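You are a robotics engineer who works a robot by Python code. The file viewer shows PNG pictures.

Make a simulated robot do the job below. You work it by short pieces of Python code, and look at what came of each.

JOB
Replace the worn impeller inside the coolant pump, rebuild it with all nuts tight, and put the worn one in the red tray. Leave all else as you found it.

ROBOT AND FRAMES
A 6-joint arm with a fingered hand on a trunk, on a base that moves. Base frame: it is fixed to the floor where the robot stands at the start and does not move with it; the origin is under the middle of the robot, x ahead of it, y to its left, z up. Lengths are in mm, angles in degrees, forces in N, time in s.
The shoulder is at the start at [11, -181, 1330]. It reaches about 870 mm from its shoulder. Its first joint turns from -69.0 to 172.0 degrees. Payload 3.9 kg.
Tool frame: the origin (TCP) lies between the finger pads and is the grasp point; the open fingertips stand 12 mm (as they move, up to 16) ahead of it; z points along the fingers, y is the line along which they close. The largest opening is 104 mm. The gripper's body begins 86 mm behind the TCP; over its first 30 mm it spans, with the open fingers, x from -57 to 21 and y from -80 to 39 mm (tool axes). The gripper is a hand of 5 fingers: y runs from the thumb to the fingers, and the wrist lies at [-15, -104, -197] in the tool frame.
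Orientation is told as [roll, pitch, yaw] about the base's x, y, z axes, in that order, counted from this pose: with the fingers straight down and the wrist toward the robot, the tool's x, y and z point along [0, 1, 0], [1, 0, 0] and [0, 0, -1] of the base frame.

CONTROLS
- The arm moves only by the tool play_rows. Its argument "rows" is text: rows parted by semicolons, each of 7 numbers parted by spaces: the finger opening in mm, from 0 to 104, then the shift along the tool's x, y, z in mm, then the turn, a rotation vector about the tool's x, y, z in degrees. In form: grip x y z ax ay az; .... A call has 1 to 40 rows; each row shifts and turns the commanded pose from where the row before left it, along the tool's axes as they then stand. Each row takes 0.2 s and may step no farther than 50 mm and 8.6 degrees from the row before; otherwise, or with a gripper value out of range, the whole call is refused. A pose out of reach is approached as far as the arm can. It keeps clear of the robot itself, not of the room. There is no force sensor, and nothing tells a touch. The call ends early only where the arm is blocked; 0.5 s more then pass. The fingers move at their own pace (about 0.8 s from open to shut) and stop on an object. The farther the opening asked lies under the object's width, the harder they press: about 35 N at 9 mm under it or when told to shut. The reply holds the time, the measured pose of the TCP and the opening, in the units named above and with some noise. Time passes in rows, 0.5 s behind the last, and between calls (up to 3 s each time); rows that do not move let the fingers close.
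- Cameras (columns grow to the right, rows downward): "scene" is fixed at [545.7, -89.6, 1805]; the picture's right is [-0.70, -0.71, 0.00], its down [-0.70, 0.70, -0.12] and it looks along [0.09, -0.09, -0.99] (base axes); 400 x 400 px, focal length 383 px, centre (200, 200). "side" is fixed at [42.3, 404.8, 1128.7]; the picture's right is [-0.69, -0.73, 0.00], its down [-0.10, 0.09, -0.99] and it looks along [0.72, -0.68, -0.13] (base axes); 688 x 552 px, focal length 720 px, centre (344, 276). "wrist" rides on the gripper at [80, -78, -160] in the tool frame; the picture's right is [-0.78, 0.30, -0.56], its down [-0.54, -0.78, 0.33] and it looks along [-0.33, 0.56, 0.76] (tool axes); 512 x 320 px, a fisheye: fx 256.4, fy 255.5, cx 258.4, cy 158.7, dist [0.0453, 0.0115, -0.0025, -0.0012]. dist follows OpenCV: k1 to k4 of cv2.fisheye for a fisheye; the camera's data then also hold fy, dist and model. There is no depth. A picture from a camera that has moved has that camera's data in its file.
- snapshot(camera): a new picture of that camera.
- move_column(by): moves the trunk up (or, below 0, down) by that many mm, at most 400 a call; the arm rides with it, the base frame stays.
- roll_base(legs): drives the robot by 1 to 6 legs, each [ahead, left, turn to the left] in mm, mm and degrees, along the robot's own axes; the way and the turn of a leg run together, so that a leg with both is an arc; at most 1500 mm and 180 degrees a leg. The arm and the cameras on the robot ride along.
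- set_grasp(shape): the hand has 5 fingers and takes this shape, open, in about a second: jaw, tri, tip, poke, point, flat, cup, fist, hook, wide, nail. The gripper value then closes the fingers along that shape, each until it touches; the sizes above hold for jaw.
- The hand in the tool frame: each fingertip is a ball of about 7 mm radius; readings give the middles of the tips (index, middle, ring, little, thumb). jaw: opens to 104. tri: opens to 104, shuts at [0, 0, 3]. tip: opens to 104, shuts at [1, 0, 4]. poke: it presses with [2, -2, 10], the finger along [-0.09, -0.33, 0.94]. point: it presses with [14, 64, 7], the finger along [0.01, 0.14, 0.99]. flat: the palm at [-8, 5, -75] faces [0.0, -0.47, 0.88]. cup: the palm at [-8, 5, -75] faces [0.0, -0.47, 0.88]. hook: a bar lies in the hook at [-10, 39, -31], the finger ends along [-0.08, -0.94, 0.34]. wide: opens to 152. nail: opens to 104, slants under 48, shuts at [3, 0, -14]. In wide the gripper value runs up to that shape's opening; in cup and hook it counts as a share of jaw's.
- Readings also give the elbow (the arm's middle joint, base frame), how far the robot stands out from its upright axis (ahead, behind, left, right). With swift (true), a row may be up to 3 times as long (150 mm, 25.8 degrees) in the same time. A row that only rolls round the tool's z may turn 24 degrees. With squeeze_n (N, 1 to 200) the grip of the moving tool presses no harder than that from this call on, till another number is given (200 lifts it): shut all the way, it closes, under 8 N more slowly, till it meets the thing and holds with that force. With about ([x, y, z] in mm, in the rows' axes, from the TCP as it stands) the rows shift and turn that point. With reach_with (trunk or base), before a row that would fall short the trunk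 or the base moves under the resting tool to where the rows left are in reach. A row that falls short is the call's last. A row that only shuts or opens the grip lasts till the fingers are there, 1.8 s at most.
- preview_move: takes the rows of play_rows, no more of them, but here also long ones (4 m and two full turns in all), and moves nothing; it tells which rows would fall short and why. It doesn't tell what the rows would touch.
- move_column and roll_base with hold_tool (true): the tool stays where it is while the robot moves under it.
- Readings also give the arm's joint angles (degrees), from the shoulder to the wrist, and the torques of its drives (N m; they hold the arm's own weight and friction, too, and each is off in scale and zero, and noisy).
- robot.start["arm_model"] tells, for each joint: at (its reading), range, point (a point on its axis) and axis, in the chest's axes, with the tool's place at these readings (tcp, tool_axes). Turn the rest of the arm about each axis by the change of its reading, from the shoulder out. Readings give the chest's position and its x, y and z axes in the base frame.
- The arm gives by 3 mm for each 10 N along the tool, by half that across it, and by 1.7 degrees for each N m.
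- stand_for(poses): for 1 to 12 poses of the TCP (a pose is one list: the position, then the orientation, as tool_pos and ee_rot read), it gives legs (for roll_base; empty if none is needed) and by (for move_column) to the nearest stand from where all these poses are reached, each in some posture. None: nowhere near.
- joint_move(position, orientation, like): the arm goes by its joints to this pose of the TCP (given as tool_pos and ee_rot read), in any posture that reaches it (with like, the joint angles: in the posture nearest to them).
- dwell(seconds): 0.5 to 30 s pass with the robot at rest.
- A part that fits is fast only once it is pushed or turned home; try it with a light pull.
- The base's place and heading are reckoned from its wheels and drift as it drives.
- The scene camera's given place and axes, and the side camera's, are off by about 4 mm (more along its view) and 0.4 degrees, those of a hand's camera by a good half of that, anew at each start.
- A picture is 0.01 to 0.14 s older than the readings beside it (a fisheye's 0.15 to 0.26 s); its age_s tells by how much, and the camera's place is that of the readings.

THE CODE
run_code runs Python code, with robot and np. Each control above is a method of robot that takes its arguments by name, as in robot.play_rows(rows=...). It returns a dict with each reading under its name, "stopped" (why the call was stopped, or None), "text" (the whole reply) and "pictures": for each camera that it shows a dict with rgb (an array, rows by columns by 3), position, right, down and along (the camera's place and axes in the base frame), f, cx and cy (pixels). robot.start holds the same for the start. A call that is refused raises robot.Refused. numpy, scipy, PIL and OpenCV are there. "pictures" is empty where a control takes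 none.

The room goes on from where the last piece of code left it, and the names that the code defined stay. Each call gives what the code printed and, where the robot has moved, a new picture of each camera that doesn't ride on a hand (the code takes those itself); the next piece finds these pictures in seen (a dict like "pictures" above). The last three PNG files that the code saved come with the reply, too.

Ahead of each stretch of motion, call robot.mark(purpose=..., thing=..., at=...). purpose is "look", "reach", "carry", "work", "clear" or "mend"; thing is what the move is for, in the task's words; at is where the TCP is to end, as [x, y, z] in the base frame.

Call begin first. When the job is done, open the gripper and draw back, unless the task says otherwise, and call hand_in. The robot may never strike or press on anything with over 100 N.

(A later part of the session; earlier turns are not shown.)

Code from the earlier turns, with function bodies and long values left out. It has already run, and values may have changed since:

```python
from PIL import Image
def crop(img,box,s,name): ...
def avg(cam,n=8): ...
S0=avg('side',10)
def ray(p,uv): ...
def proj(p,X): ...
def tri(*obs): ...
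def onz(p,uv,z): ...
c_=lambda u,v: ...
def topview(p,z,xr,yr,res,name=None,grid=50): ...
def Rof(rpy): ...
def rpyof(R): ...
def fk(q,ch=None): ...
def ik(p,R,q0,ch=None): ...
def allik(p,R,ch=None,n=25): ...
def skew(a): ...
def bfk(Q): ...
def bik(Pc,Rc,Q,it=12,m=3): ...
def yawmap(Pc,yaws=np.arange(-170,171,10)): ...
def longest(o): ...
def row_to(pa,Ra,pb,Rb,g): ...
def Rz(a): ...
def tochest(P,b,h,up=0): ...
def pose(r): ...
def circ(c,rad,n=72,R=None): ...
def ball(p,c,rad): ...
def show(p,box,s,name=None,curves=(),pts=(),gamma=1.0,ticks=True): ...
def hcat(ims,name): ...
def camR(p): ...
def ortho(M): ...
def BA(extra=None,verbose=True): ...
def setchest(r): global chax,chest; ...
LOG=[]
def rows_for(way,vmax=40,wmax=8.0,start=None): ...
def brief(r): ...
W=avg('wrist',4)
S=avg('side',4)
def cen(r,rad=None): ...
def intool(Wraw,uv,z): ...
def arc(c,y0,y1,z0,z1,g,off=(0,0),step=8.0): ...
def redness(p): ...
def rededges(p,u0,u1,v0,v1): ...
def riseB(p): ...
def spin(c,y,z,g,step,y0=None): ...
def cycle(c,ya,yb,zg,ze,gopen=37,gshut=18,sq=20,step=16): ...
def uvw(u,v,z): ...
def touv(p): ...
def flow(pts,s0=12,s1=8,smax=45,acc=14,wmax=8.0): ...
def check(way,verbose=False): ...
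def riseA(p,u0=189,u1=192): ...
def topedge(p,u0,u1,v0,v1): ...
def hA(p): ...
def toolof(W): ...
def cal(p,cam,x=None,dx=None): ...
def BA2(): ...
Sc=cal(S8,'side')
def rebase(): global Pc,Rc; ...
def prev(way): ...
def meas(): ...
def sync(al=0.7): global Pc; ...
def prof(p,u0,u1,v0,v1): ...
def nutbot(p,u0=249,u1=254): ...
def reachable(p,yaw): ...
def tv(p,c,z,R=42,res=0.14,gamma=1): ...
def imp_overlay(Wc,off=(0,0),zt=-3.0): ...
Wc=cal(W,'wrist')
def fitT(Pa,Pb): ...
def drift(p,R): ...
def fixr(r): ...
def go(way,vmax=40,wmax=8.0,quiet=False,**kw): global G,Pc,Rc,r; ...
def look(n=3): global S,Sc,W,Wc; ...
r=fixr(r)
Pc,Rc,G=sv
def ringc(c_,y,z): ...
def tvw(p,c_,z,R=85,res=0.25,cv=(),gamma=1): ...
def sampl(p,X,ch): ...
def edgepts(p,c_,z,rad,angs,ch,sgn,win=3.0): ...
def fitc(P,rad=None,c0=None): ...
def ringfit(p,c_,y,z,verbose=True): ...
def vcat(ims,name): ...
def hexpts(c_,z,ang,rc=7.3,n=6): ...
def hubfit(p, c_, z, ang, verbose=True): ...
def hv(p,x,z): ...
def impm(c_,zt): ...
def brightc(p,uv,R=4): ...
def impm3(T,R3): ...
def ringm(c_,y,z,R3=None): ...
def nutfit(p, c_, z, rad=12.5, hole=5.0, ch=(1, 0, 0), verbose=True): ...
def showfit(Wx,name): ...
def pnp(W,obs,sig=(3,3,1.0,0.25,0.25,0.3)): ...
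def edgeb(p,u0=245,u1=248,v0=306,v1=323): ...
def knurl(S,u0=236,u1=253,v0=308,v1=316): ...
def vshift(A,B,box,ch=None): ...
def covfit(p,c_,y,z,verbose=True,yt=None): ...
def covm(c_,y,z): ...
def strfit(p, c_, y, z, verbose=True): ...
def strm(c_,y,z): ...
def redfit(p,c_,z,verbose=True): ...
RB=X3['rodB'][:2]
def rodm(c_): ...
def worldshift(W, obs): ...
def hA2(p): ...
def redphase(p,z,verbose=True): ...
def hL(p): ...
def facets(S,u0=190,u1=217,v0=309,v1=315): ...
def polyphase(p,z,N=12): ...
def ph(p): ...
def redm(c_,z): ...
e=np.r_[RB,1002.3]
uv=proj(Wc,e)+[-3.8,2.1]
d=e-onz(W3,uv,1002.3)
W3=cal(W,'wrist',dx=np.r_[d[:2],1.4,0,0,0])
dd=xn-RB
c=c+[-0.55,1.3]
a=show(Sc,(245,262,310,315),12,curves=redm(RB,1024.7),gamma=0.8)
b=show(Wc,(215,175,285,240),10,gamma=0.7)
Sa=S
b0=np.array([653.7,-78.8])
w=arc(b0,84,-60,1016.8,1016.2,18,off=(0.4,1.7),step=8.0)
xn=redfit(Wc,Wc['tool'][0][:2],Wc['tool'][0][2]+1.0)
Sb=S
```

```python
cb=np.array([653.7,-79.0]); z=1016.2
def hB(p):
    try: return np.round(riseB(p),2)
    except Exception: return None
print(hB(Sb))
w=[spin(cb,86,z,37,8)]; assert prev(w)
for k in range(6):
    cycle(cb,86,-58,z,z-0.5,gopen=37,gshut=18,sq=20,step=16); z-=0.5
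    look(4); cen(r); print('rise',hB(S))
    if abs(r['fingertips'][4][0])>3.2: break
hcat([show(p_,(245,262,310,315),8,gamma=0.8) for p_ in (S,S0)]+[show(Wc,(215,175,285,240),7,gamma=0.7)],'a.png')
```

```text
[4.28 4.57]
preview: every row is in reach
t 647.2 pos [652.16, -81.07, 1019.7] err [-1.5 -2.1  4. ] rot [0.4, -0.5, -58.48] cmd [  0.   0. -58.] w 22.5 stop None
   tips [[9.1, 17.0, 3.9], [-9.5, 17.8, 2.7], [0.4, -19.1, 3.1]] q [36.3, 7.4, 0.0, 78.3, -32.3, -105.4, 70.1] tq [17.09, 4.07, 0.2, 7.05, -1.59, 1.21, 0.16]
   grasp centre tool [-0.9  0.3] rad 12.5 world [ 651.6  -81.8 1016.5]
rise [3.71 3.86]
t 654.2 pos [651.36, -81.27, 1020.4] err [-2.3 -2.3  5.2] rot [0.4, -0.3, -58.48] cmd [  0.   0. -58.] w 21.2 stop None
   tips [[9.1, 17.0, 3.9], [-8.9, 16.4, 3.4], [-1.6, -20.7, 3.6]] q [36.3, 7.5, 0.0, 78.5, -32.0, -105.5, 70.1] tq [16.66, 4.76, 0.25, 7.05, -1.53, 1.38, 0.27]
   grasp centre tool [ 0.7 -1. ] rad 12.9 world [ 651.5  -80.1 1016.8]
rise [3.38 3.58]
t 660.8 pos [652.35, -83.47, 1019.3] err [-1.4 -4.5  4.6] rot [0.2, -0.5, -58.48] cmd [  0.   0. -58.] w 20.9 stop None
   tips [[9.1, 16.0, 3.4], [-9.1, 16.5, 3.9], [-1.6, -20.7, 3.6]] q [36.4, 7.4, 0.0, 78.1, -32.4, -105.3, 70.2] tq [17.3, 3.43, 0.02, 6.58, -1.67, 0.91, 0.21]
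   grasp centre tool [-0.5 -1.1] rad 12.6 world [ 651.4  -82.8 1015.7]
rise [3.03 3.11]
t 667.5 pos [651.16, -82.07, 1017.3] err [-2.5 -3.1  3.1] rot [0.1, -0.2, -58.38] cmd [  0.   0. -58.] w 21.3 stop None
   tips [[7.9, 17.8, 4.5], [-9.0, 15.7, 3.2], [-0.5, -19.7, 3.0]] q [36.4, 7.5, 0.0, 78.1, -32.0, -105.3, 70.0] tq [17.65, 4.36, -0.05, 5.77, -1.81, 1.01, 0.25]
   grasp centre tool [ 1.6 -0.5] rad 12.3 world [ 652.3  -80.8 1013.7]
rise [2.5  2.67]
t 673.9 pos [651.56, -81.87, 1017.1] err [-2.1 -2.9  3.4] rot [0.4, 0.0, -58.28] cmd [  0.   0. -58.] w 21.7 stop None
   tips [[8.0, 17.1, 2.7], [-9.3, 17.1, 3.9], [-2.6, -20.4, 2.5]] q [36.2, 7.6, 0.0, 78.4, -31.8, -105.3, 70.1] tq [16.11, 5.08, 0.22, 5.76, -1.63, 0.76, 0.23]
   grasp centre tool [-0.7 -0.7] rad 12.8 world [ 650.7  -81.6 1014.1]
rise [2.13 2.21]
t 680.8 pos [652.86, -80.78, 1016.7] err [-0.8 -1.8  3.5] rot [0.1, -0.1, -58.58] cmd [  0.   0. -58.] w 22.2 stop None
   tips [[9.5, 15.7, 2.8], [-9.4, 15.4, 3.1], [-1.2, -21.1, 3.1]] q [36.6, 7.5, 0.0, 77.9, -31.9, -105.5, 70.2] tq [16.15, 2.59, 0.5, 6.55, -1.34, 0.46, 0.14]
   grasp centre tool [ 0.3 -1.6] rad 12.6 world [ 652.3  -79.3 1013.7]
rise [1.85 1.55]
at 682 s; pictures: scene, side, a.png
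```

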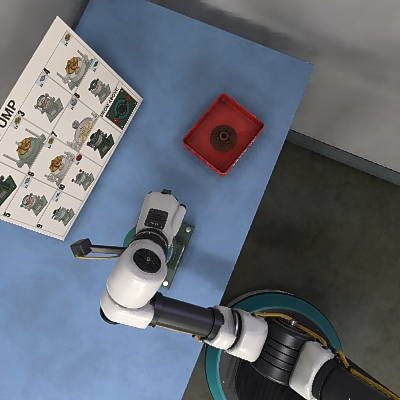

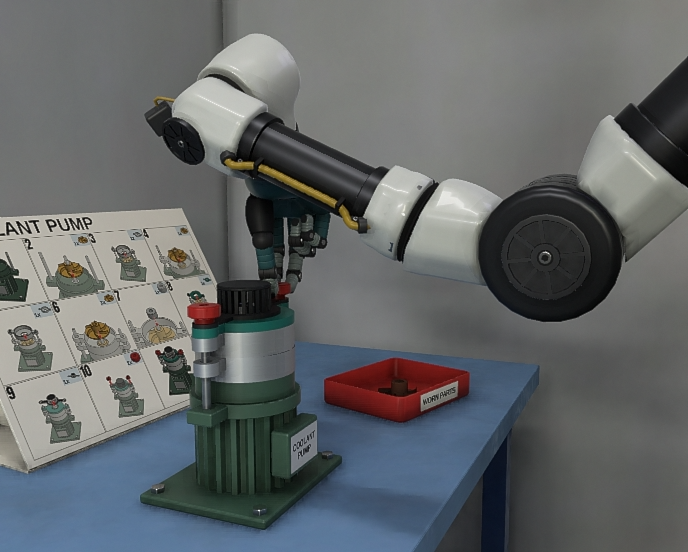

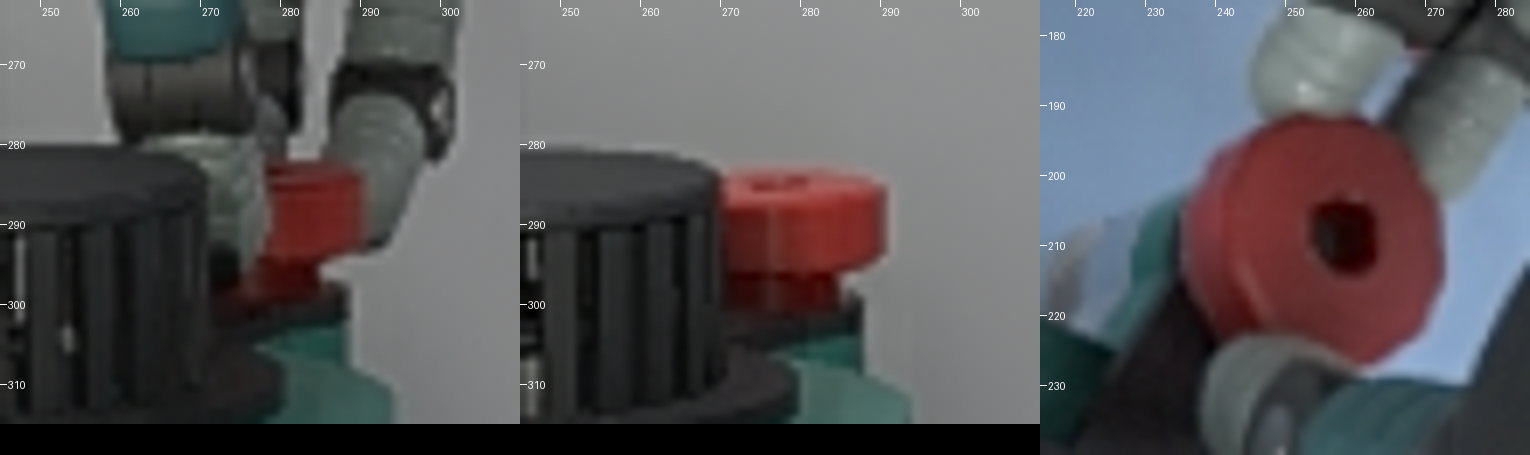

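```python
cb=np.array([653.4,-78.3]); z=1013.2
cycle(cb,86,-58,z,z-0.5,gopen=37,gshut=18,sq=20,step=16); z-=0.5
look(6); cen(r); print('rise',hB(S)); last=ph(Wc)[0]; redfit(Wc,Wc['tool'][0][:2],Wc['tool'][0][2]+2)
rec=[]
y=rpyof(Rc)[2]
go([(Pc.copy(),y,37,1),([*cb,z],y+6,37,1),spin(cb,86,z,37,23.5,y+6),([*cb,z],86,17,1),([*cb,z],62,17,2),([*cb,z],62,17,1)],squeeze_n=22)
for y in (38,14,-10,-34,-58,None):
    look(6); cen(r); p_,o=ph(Wc); d=(last-p_+3)%30-3; last=p_; print('turned',round(d,1),o,hB(S)); rec.append((S,Wc))
    if y is None or (len(rec)>1 and d<10) or r['fingertips'][4][0]>2.0: break
    z-=0.08; go([([*cb,z],y,17,2),([*cb,z],y,17,1)],squeeze_n=22)
hcat([show(w_,(225,175,285,235),5,gamma=0.8) for _,w_ in rec],'b.png'); vcat([show(p_,(175,275,305,390),6,gamma=0.7) for p_ in (S0,S)],'a.png')
```

```text
t 690.6 pos [651.96, -81.07, 1016.8] err [-1.4 -2.8  4.1] rot [0.5, -0.4, -58.68] cmd [  0.   0. -58.] w 21.6 stop None
   tips [[8.7, 16.8, 3.3], [-9.0, 16.6, 4.1], [-1.2, -21.1, 3.1]] q [36.2, 7.4, 0.0, 78.2, -32.3, -105.0, 70.4] tq [16.97, 3.39, 0.58, 6.97, -1.71, 0.8, 0.17]
   grasp centre tool [ 0.1 -1.2] rad 13.0 world [ 651.4  -80.  1013.3]
rise [0.89 1.1 ]
nut [651.31 -80.6 ] tool [-0.26 -1.52 -2.01] -57
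t 695.1 pos [651.86, -81.57, 1015.5] err [-1.5 -3.3  2.8] rot [0.0, 0.3, 61.72] cmd [ 0.  0. 62.] w 20.3 stop None
   tips [[8.8, 18.5, 3.8], [-9.2, 17.5, 2.0], [0.4, -18.5, 3.3]] q [27.9, 37.6, 0.0, 90.7, 57.5, -86.9, -29.9] tq [15.14, 7.88, 0.2, 6.71, 0.19, 1.32, 0.1]
   grasp centre tool [0.8 0.9] rad 12.4 world [ 651.6  -80.5 1012.5]
turned 22.2 [(np.float64(23.4), np.float64(0.13)), (np.float64(26.5), np.float64(0.19))] [0.76 1.05]
t 696.0 pos [651.46, -81.27, 1015.5] err [-1.9 -3.   2.9] rot [0.0, 0.2, 37.82] cmd [ 0.  0. 38.] w 21.0 stop None
   tips [[8.8, 18.5, 3.8], [-9.2, 18.6, 4.4], [0.4, -18.5, 3.3]] q [22.4, 34.7, 0.0, 99.1, 40.1, -82.8, -4.4] tq [14.8, 7.6, 0.39, 6.76, -0.6, 1.47, 0.12]
   grasp centre tool [-0.3  1.1] rad 12.6 world [ 652.5  -80.8 1011.7]
turned 25.7 [(np.float64(0.5), np.float64(0.13)), (np.float64(0.8), np.float64(0.13))] [0.67 1.11]
t 696.9 pos [650.06, -81.36, 1015.5] err [-3.3 -3.1  3. ] rot [-0.1, 0.0, 13.72] cmd [ 0.  0. 14.] w 20.6 stop None
   tips [[8.8, 18.5, 3.8], [-9.2, 18.6, 4.4], [0.0, -19.0, 3.4]] q [21.9, 26.6, 0.0, 101.6, 17.6, -86.8, 16.2] tq [13.82, 7.8, 0.74, 7.16, -0.88, 1.26, 0.19]
   grasp centre tool [-0.3  0.9] rad 12.9 world [ 651.   -81.5 1011.6]
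turned 25.2 [(np.float64(5.7), np.float64(0.15)), (np.float64(5.6), np.float64(0.17))] None
t 697.7 pos [651.96, -80.57, 1016.1] err [-1.4 -2.3  3.6] rot [0.3, -0.1, -10.08] cmd [  0.   0. -10.] w 20.6 stop None
   tips [[8.8, 18.5, 3.8], [-9.8, 17.8, 4.3], [0.0, -19.0, 3.4]] q [24.9, 17.8, 0.0, 98.1, -3.4, -92.0, 32.9] tq [15.36, 6.08, 0.03, 6.24, -0.94, 1.31, 0.17]
   grasp centre tool [0.2 0.7] rad 12.7 world [ 652.7  -80.5 1012.3]
turned 22.5 [(np.float64(14.4), np.float64(0.23)), (np.float64(13.1), np.float64(0.17))] None
t 698.5 pos [651.86, -80.37, 1016.0] err [-1.5 -2.1  3.6] rot [-0.0, -0.2, -34.18] cmd [  0.   0. -34.] w 21.1 stop None
   tips [[8.8, 18.5, 3.8], [-9.8, 18.3, 3.1], [0.7, -18.8, 2.6]] q [29.8, 10.8, 0.0, 89.7, -21.6, -97.8, 50.2] tq [15.97, 3.97, 0.47, 6.13, -1.49, 1.02, 0.15]
   grasp centre tool [-0.3  0.9] rad 12.8 world [ 652.5  -81.2 1012.8]
turned 24.9 [(np.float64(18.8), np.float64(0.2)), (np.float64(18.2), np.float64(0.1))] [0.39 1.06]
t 699.2 pos [652.67, -79.08, 1014.3] err [-0.7 -0.8  2. ] rot [0.3, 0.2, -58.28] cmd [  0.   0. -58.] w 21.3 stop None
   tips [[8.8, 18.5, 3.8], [-9.8, 18.3, 3.1], [-0.3, -18.3, 2.9]] q [36.2, 7.4, 0.0, 78.1, -31.8, -105.2, 70.2] tq [17.24, 3.1, 0.44, 5.85, -1.43, 0.79, 0.13]
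   grasp centre tool [-0.3  1.2] rad 12.5 world [ 653.1  -80.3 1011. ]
turned 24.8 [(np.float64(25.5), np.float64(0.14)), (np.float64(23.4), np.float64(0.18))] [0.43 0.65]
at 699 s; pictures: scene, side, b.png, a.png
```

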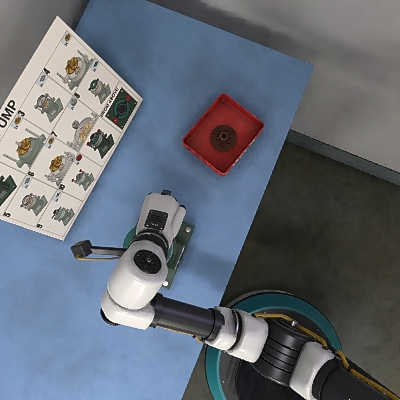

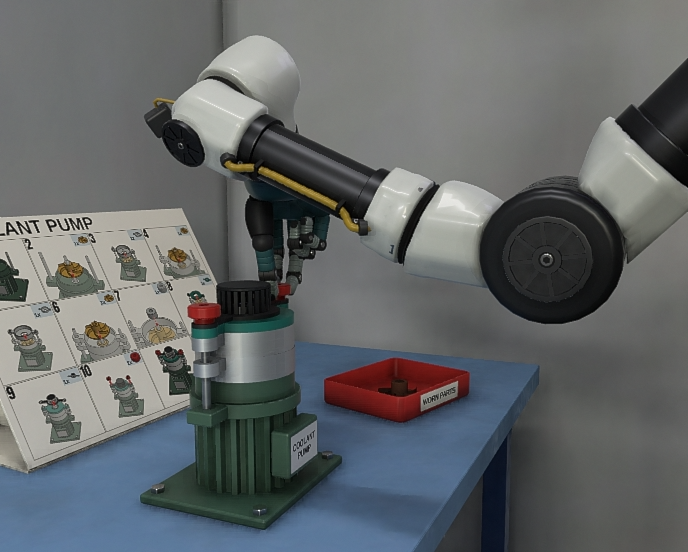

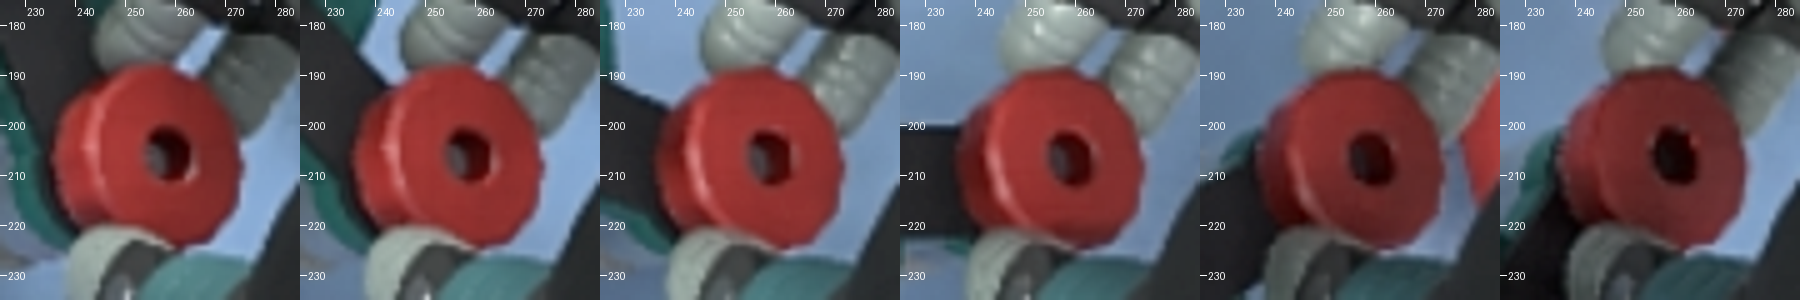

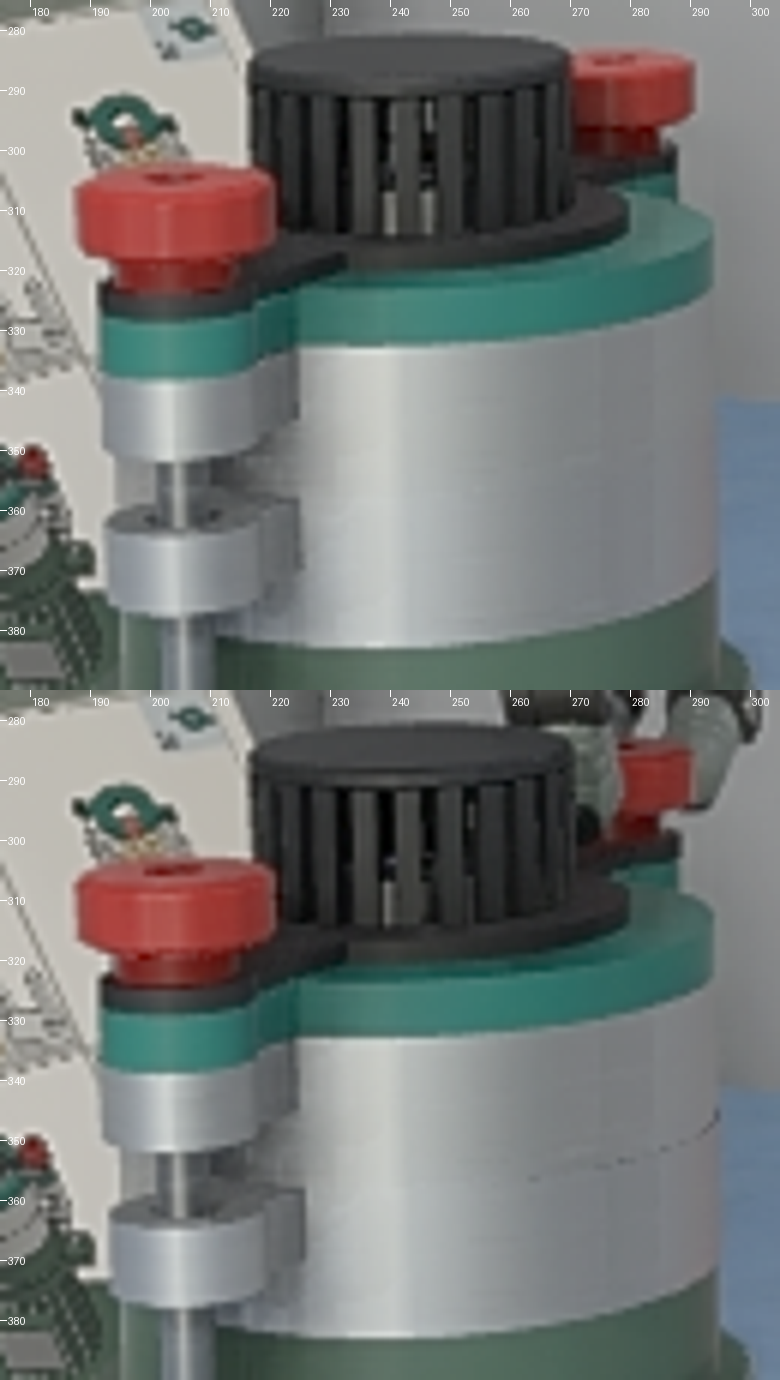

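```python
def stroke_watch(c_,ya,ys,z,g=17,sq=22,dz=0.0):
    global last,rec
    rec=[]; y=rpyof(Rc)[2]; y0=ya
    go([(Pc.copy(),y,37,1),([*c_,z],y+6,37,1),spin(c_,ya,z,37,23.5,y+6),([*c_,z],ya,g,1),([*c_,z],ya-8,g,1),spin(c_,ys[0],z,g,16,ya-8),([*c_,z],ys[0],g,1)],squeeze_n=sq)
    for i,y in enumerate(ys):
        if i: z-=dz; go([([*c_,z],y,g,2),([*c_,z],y,g,1)],squeeze_n=sq)
        look(6); p_,o=ph(Wc); st=y0-y; lag=(st-(last-p_)+6)%30-6; last=p_; y0=y
        print('   step',st,'lag',round(lag,1),o,'B',hB(S),'thumb x',r['fingertips'][4][0]); rec.append((S,Wc))
        if (i and lag>12) or r['fingertips'][4][0]>2.0: break
    return z
z=stroke_watch(cb,86,(14,-10,-34,-58),1012.2,dz=0.08)
hcat([show(w_,(225,175,285,235),5,gamma=0.8) for _,w_ in rec],'b.png'); show(S,(175,275,305,390),8,'a.png',gamma=0.7)
```

```text
t 704.3 pos [652.15, -82.77, 1015.6] err [-1.2 -4.5  3.4] rot [0.2, -0.1, 13.72] cmd [ 0.  0. 14.] w 20.2 stop None
   tips [[9.1, 17.2, 3.7], [-9.2, 15.4, 5.0], [-0.9, -19.9, 3.1]] q [21.8, 27.1, 0.0, 101.6, 18.4, -86.3, 16.5] tq [13.38, 6.02, -0.01, 6.01, -0.67, 0.67, 0.13]
   step 72 lag 4.1 [(np.float64(16.0), np.float64(0.12)), (np.float64(15.5), np.float64(0.19))] B [ 1.78 -0.26] thumb x -0.9
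t 705.2 pos [651.25, -83.27, 1015.0] err [-2.1 -5.   2.9] rot [0.0, -0.4, -10.08] cmd [  0.   0. -10.] w 20.3 stop None
   tips [[8.9, 17.4, 4.7], [-9.2, 15.4, 5.0], [-0.9, -19.9, 3.1]] q [24.8, 17.8, 0.0, 98.2, -4.0, -91.8, 32.8] tq [14.93, 3.82, 0.21, 6.61, -0.63, 1.17, 0.25]
   step 24 lag -0.3 [(np.float64(21.8), np.float64(0.2)), (np.float64(21.2), np.float64(0.17))] B None thumb x -0.9
t 706.0 pos [652.26, -81.97, 1015.1] err [-1.1 -3.7  3.1] rot [-0.1, -0.1, -33.88] cmd [  0.   0. -34.] w 21.2 stop None
   tips [[8.9, 17.4, 4.7], [-9.2, 15.4, 5.0], [-0.9, -19.9, 3.1]] q [29.9, 11.0, 0.0, 89.8, -21.3, -98.0, 50.0] tq [17.0, 2.23, -0.06, 6.61, -0.57, 1.44, 0.28]
   step 24 lag 4.3 [(np.float64(28.0), np.float64(0.13)), (np.float64(1.5), np.float64(0.13))] B [-1.12  0.16] thumb x -0.9
t 706.9 pos [650.96, -81.87, 1015.4] err [-2.4 -3.6  3.4] rot [-0.2, -0.4, -58.28] cmd [  0.   0. -58.] w 20.4 stop None
   tips [[8.9, 17.4, 4.7], [-10.5, 14.8, 4.4], [-0.4, -20.0, 2.4]] q [36.3, 7.3, 0.0, 77.9, -32.4, -105.3, 69.8] tq [18.18, 2.27, 0.38, 7.06, -1.22, 1.33, 0.32]
   step 24 lag -4.5 [(np.float64(3.9), np.float64(0.23)), (np.float64(3.0), np.float64(0.1))] B [0.27 0.22] thumb x -0.4
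at 707 s; pictures: scene, side, b.png, a.png
```

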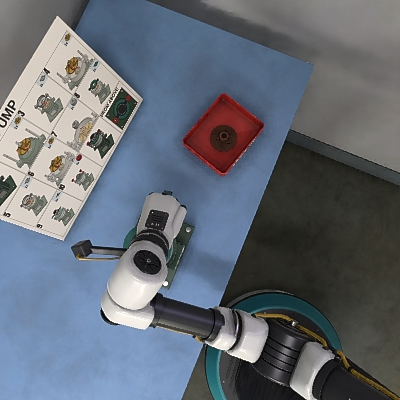

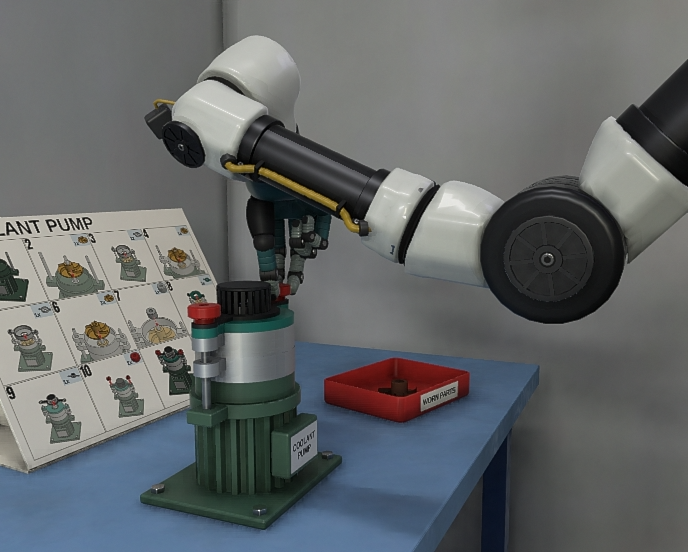

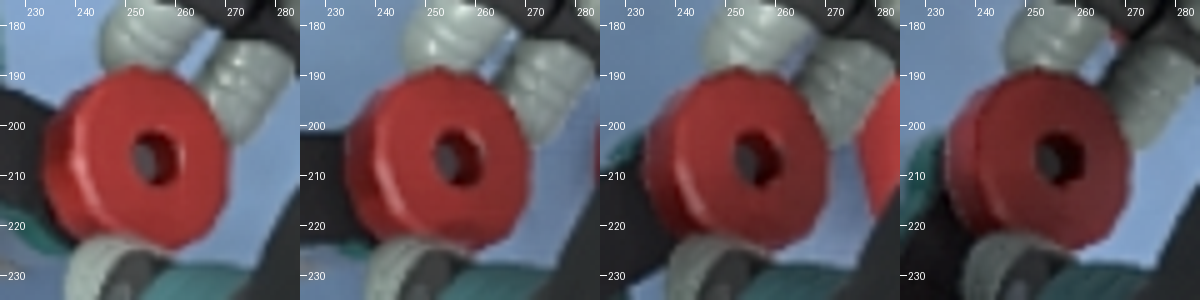

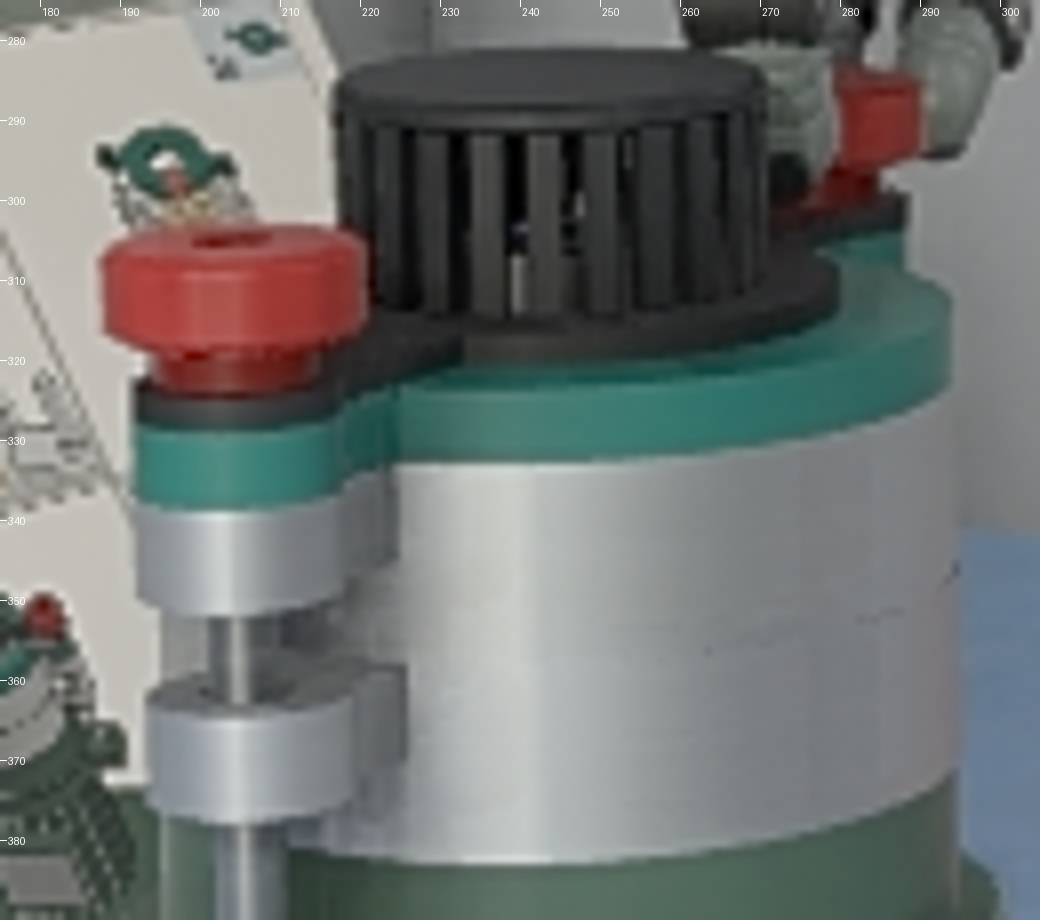

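```python
cb=np.array([653.4,-77.9])
z=stroke_watch(cb,86,(38,14,-10,-34,-58),1011.9,dz=0.05)
hcat([show(w_,(225,175,285,235),5,gamma=0.8) for _,w_ in rec],'b.png'); show(S,(175,275,305,390),8,'a.png',gamma=0.7)
```

```text
t 711.8 pos [650.27, -79.26, 1015.7] err [-3.1 -1.4  3.8] rot [0.0, -0.1, 37.92] cmd [ 0.  0. 38.] w 21.4 stop None
   tips [[8.9, 16.3, 3.6], [-9.2, 18.0, 3.3], [-4.1, -20.4, 2.2]] q [22.1, 34.7, 0.0, 99.4, 40.2, -82.5, -4.4] tq [13.55, 10.17, 0.49, 5.64, -1.62, 1.32, -0.01]
   step 48 lag 21.5 [(np.float64(2.6), np.float64(0.1)), (np.float64(6.5), np.float64(0.21))] B [-0.08  0.12] thumb x -4.1
t 713.1 pos [651.66, -80.17, 1017.5] err [-1.7 -2.3  5.6] rot [0.1, -0.2, 14.02] cmd [ 0.  0. 14.] w 21.3 stop None
   tips [[9.4, 17.5, 4.0], [-9.5, 17.5, 3.3], [0.9, -20.5, 3.5]] q [21.8, 26.9, 0.0, 101.7, 18.2, -86.4, 16.2] tq [12.71, 6.52, 0.55, 5.51, -0.94, 0.62, 0.24]
   step 24 lag 23.9 [(np.float64(5.8), np.float64(0.15)), (np.float64(6.4), np.float64(0.17))] B None thumb x 0.9
at 713 s; pictures: scene, side, b.png, a.png
```

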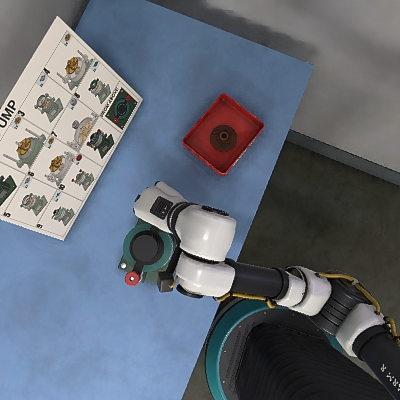

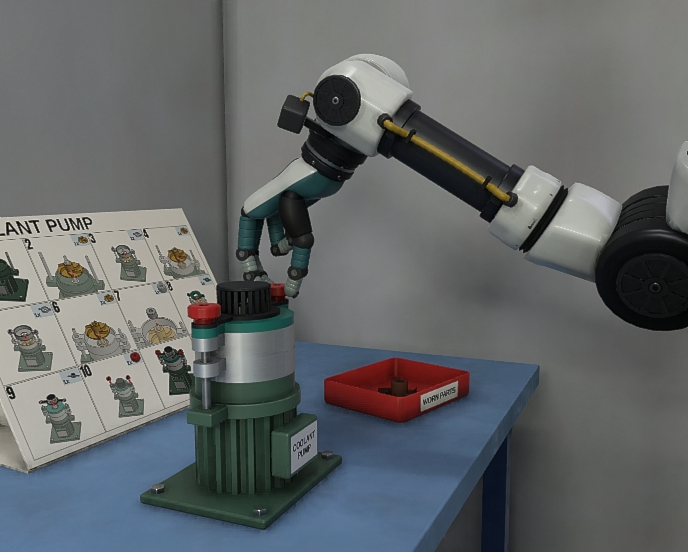

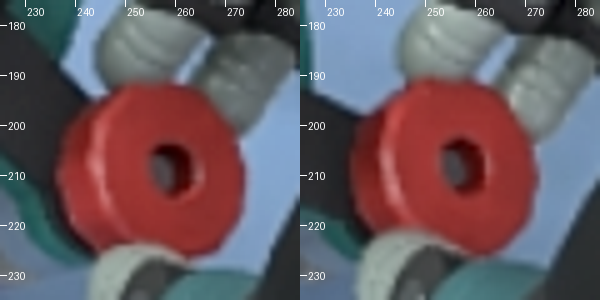

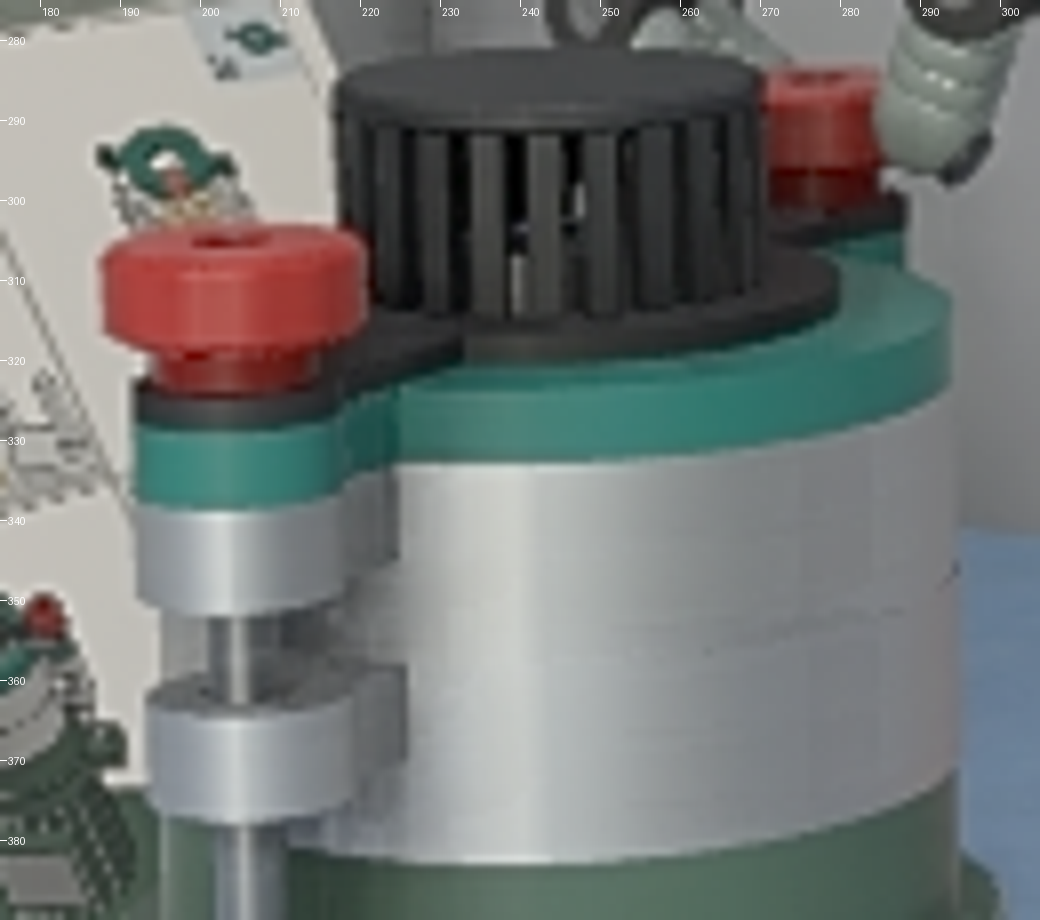

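```python
robot.mark(purpose='clear',thing='right red nut',at=[653.4,-78,1060])
go([(Pc.copy(),14,38,1),([*cb,1022],14,38,1),([*cb,1042],14,42,1),([*cb,1058],14,48,1)])
look(16)
print('A',hA(S),hL(S),'B',riseB(S))
for nm,box,ch in [('B top',(274,280,286,288),(1,-1,0)),('B head bottom',(286,291,289,299),(1,-1,0)),('eyeB/cover',(281,301,287,308),(-1,1,0)),('cage top',(232,277,256,285),None),('cage front',(226,286,260,294),None),('A top',(206,299,214,306),(1,-1,0)),('eyeA/cover',(196,324,210,332),(-1,1,0)),('cover/ring A',(196,334,210,342),(-1,1,0)),('cover/ring mid',(232,329,252,337),(-1,1,0)),('cover/ring right',(284,322,290,332),(-1,1,0)),('ring/casing',(230,379,250,387),None),('plate ref',(170,500,200,520),None)]:
    print(nm,vshift(S0,S,box,ch))
vcat([show(p_,(175,275,305,390),7,gamma=0.7) for p_ in (S0,S)],'a.png')
show(Wc,(130,90,330,300),5,'b.png',gamma=0.7)
```

```text
t 715.0 pos [654.07, -79.48, 1062.7] err [ 0.7 -1.6  4.7] rot [0.2, -0.1, 13.62] cmd [ 0.  0. 14.] w 47.3 stop None
   tips [[7.8, 31.6, 3.7], [-8.5, 30.6, 4.3], [0.0, -32.4, 2.7]] q [26.7, 28.0, 0.0, 104.0, 19.6, -93.4, 16.8] tq [13.18, 6.66, 0.49, 5.68, -0.93, 0.51, -0.07]
A [-0.31  0.14] [-0.14  0.03] B [0.07 0.26]
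B top 0.1
B head bottom -0.18
eyeB/cover 0.18
cage top 0.22
cage front 0.4
A top 0.26
eyeA/cover 0.3
cover/ring A 0.36
cover/ring mid 0.12
cover/ring right 0.28
ring/casing 0.1
plate ref 0.14
at 715 s; pictures: scene, side, a.png, b.png
```

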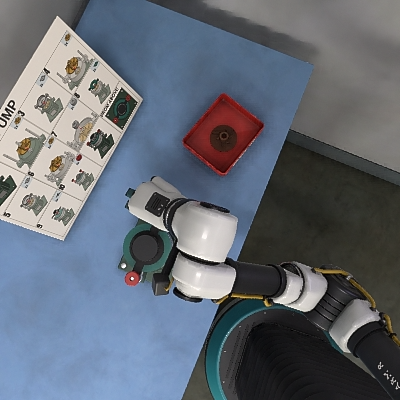

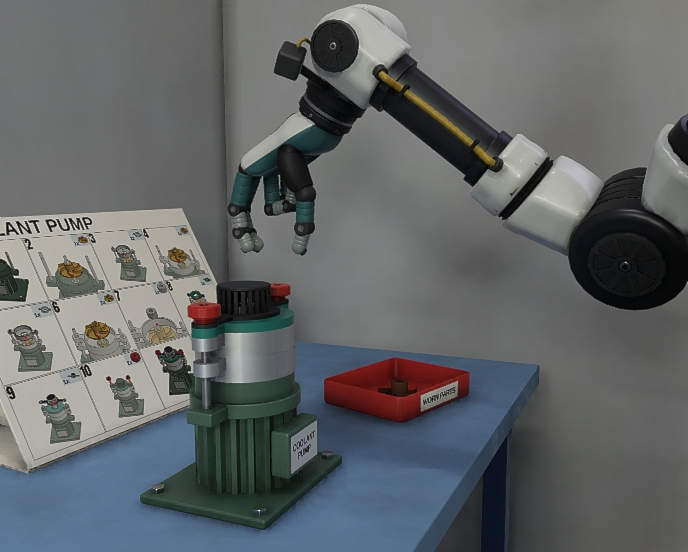

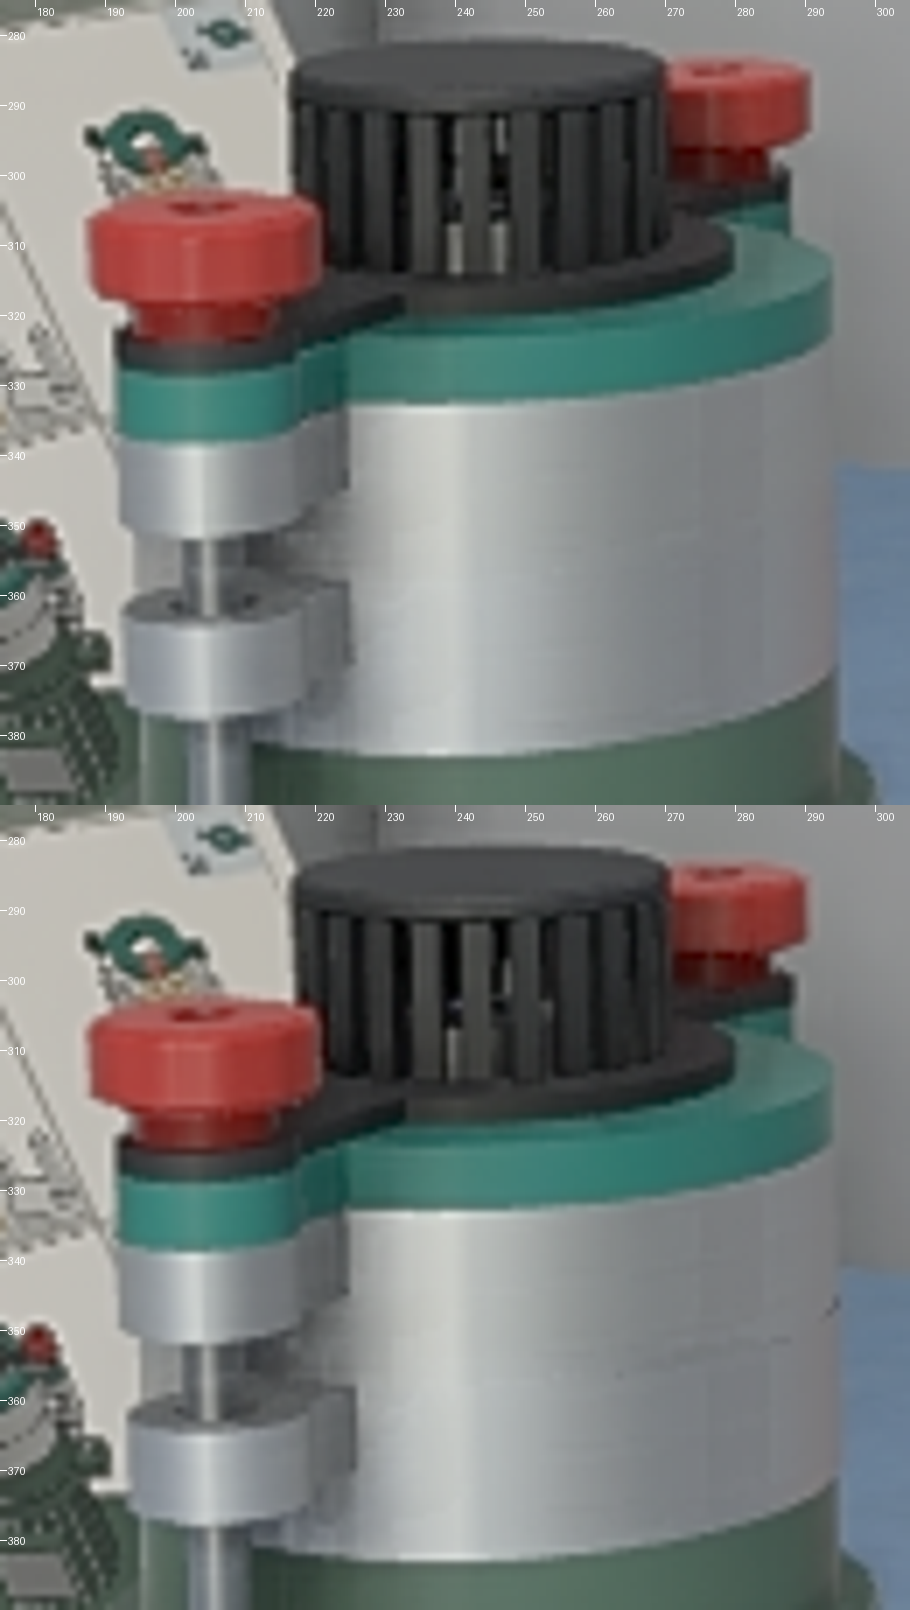

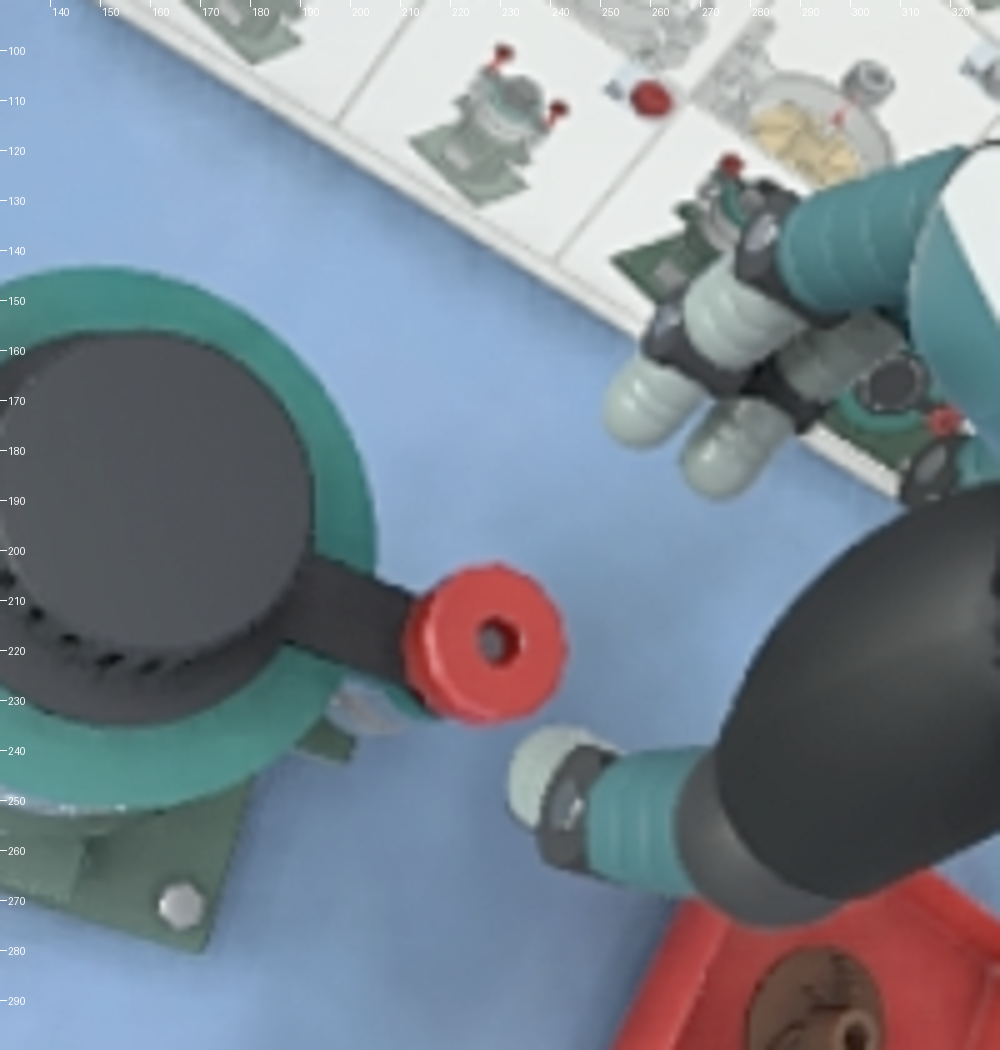

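```python
robot.mark(purpose='work',thing='tighten the right red nut',at=[653.4,-78.5,1015])
Sfin0=S; phB=polyphase(Wc,1017.1); print(phB)
cb=np.array([653.8,-78.6])
w=[([*cb,1040],34,40,3),([*cb,1022],58,38,3),([*cb,1011.6],66,37,1),([*cb,1011.6],66,37,1)]
assert check(w) and prev(w)
go(w)
look(6); print(Wc['tool'][0]); xn=redfit(Wc,Wc['tool'][0][:2],Wc['tool'][0][2]+2); last,o=ph(Wc); print(o)
tp,tR=Wc['tool']
hcat([show(Wc,(215,170,290,245),7,gamma=0.7),show(Sc,(245,262,310,315),10,gamma=0.8)],'a.png')
```

```text
[(np.float64(4.7), np.float64(0.15)), (np.float64(5.3), np.float64(0.13))]
check rows 4 err 0.0 sv 76 qmin [ 24.  35.  87.  38. -88. -36.] qmax [ 29.  38. 101.  60. -86.   0.] elbow zmin [ 309. -233. 1093.]
preview: every row is in reach
t 716.7 pos [654.76, -80.89, 1017.1] err [ 1.  -2.3  5.5] rot [-0.2, -0.2, 65.72] cmd [ 0.  0. 66.] w 36.6 stop None
   tips [[9.1, 25.6, 4.0], [-9.5, 24.8, 3.8], [0.0, -26.5, 2.7]] q [29.1, 37.8, 0.0, 88.8, 59.9, -87.7, -34.6] tq [13.35, 9.82, -0.08, 6.33, -0.2, 0.59, 0.04]
[ 654.83  -81.17 1016.39]
nut [651.36 -81.65] tool [ 2.96 -1.86 -2.02] -86
[(np.float64(7.1), np.float64(0.15)), (np.float64(5.6), np.float64(0.19))]
at 717 s; pictures: scene, side, a.png
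```

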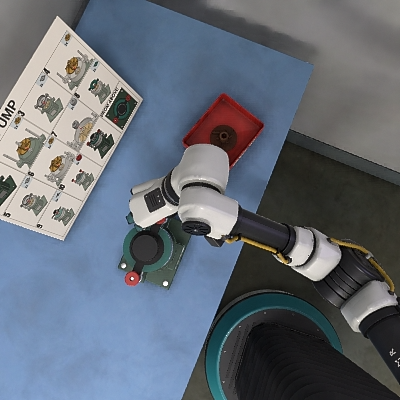

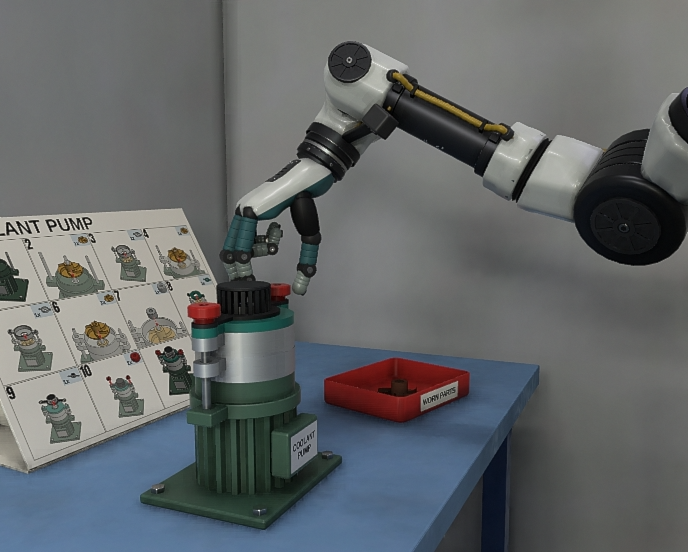

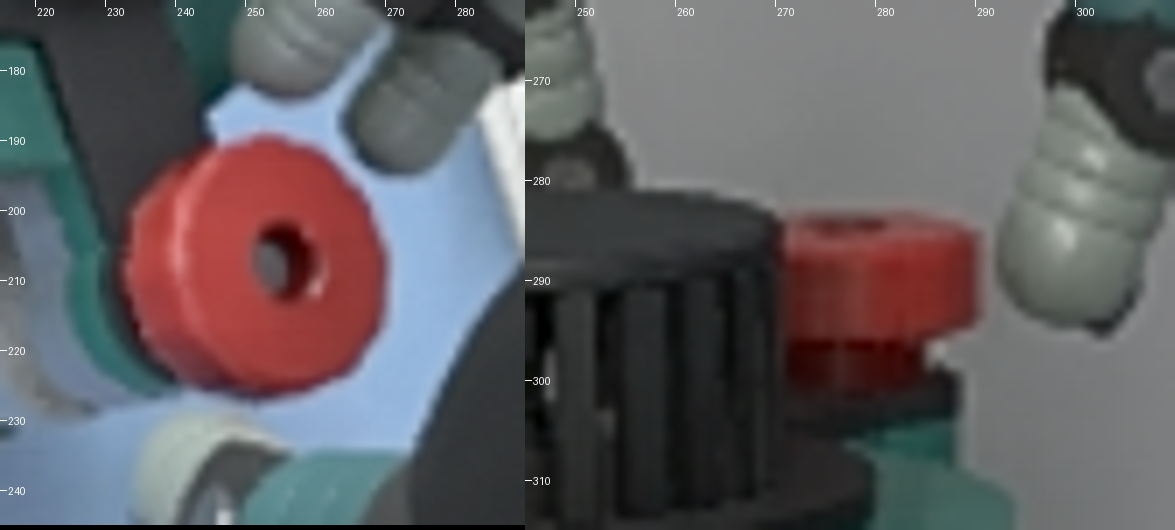

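```python
look(6)
print(Pc, rpyof(Rc), G)
brief(r)
nb=redfit(Wc,RB,1017.1); print(ph(Wc)); print('B',hB(S),'A',hA(S), hL(S))
Image.fromarray(np.clip(W['rgb'],0,255).astype(np.uint8)).resize((1024,640),Image.LANCZOS).save('w.png')
Image.fromarray(np.clip(S['rgb'],0,255).astype(np.uint8)).resize((1032,828),Image.LANCZOS).save('s.png')
```

```text
[ 653.8  -78.6 1011.6] [ 0.  0. 66.] 37
t 716.7 pos [654.76, -80.89, 1017.1] err [ 1.  -2.3  5.5] rot [-0.2, -0.2, 65.72] cmd [ 0.  0. 66.] w 36.6 stop None
   tips [[9.1, 25.6, 4.0], [-9.5, 24.8, 3.8], [0.0, -26.5, 2.7]] q [29.1, 37.8, 0.0, 88.8, 59.9, -87.7, -34.6] tq [13.35, 9.82, -0.08, 6.33, -0.2, 0.59, 0.04]
nut [652.24 -81.33] tool [ 2.29 -1.22 -0.72] -88
(4.5, [(np.float64(5.8), np.float64(0.18)), (np.float64(4.5), np.float64(0.2))])
B [-0.    0.21] A [-0.28  0.17] [-0.07  0.04]
at 717 s; pictures: w.png, s.png
```

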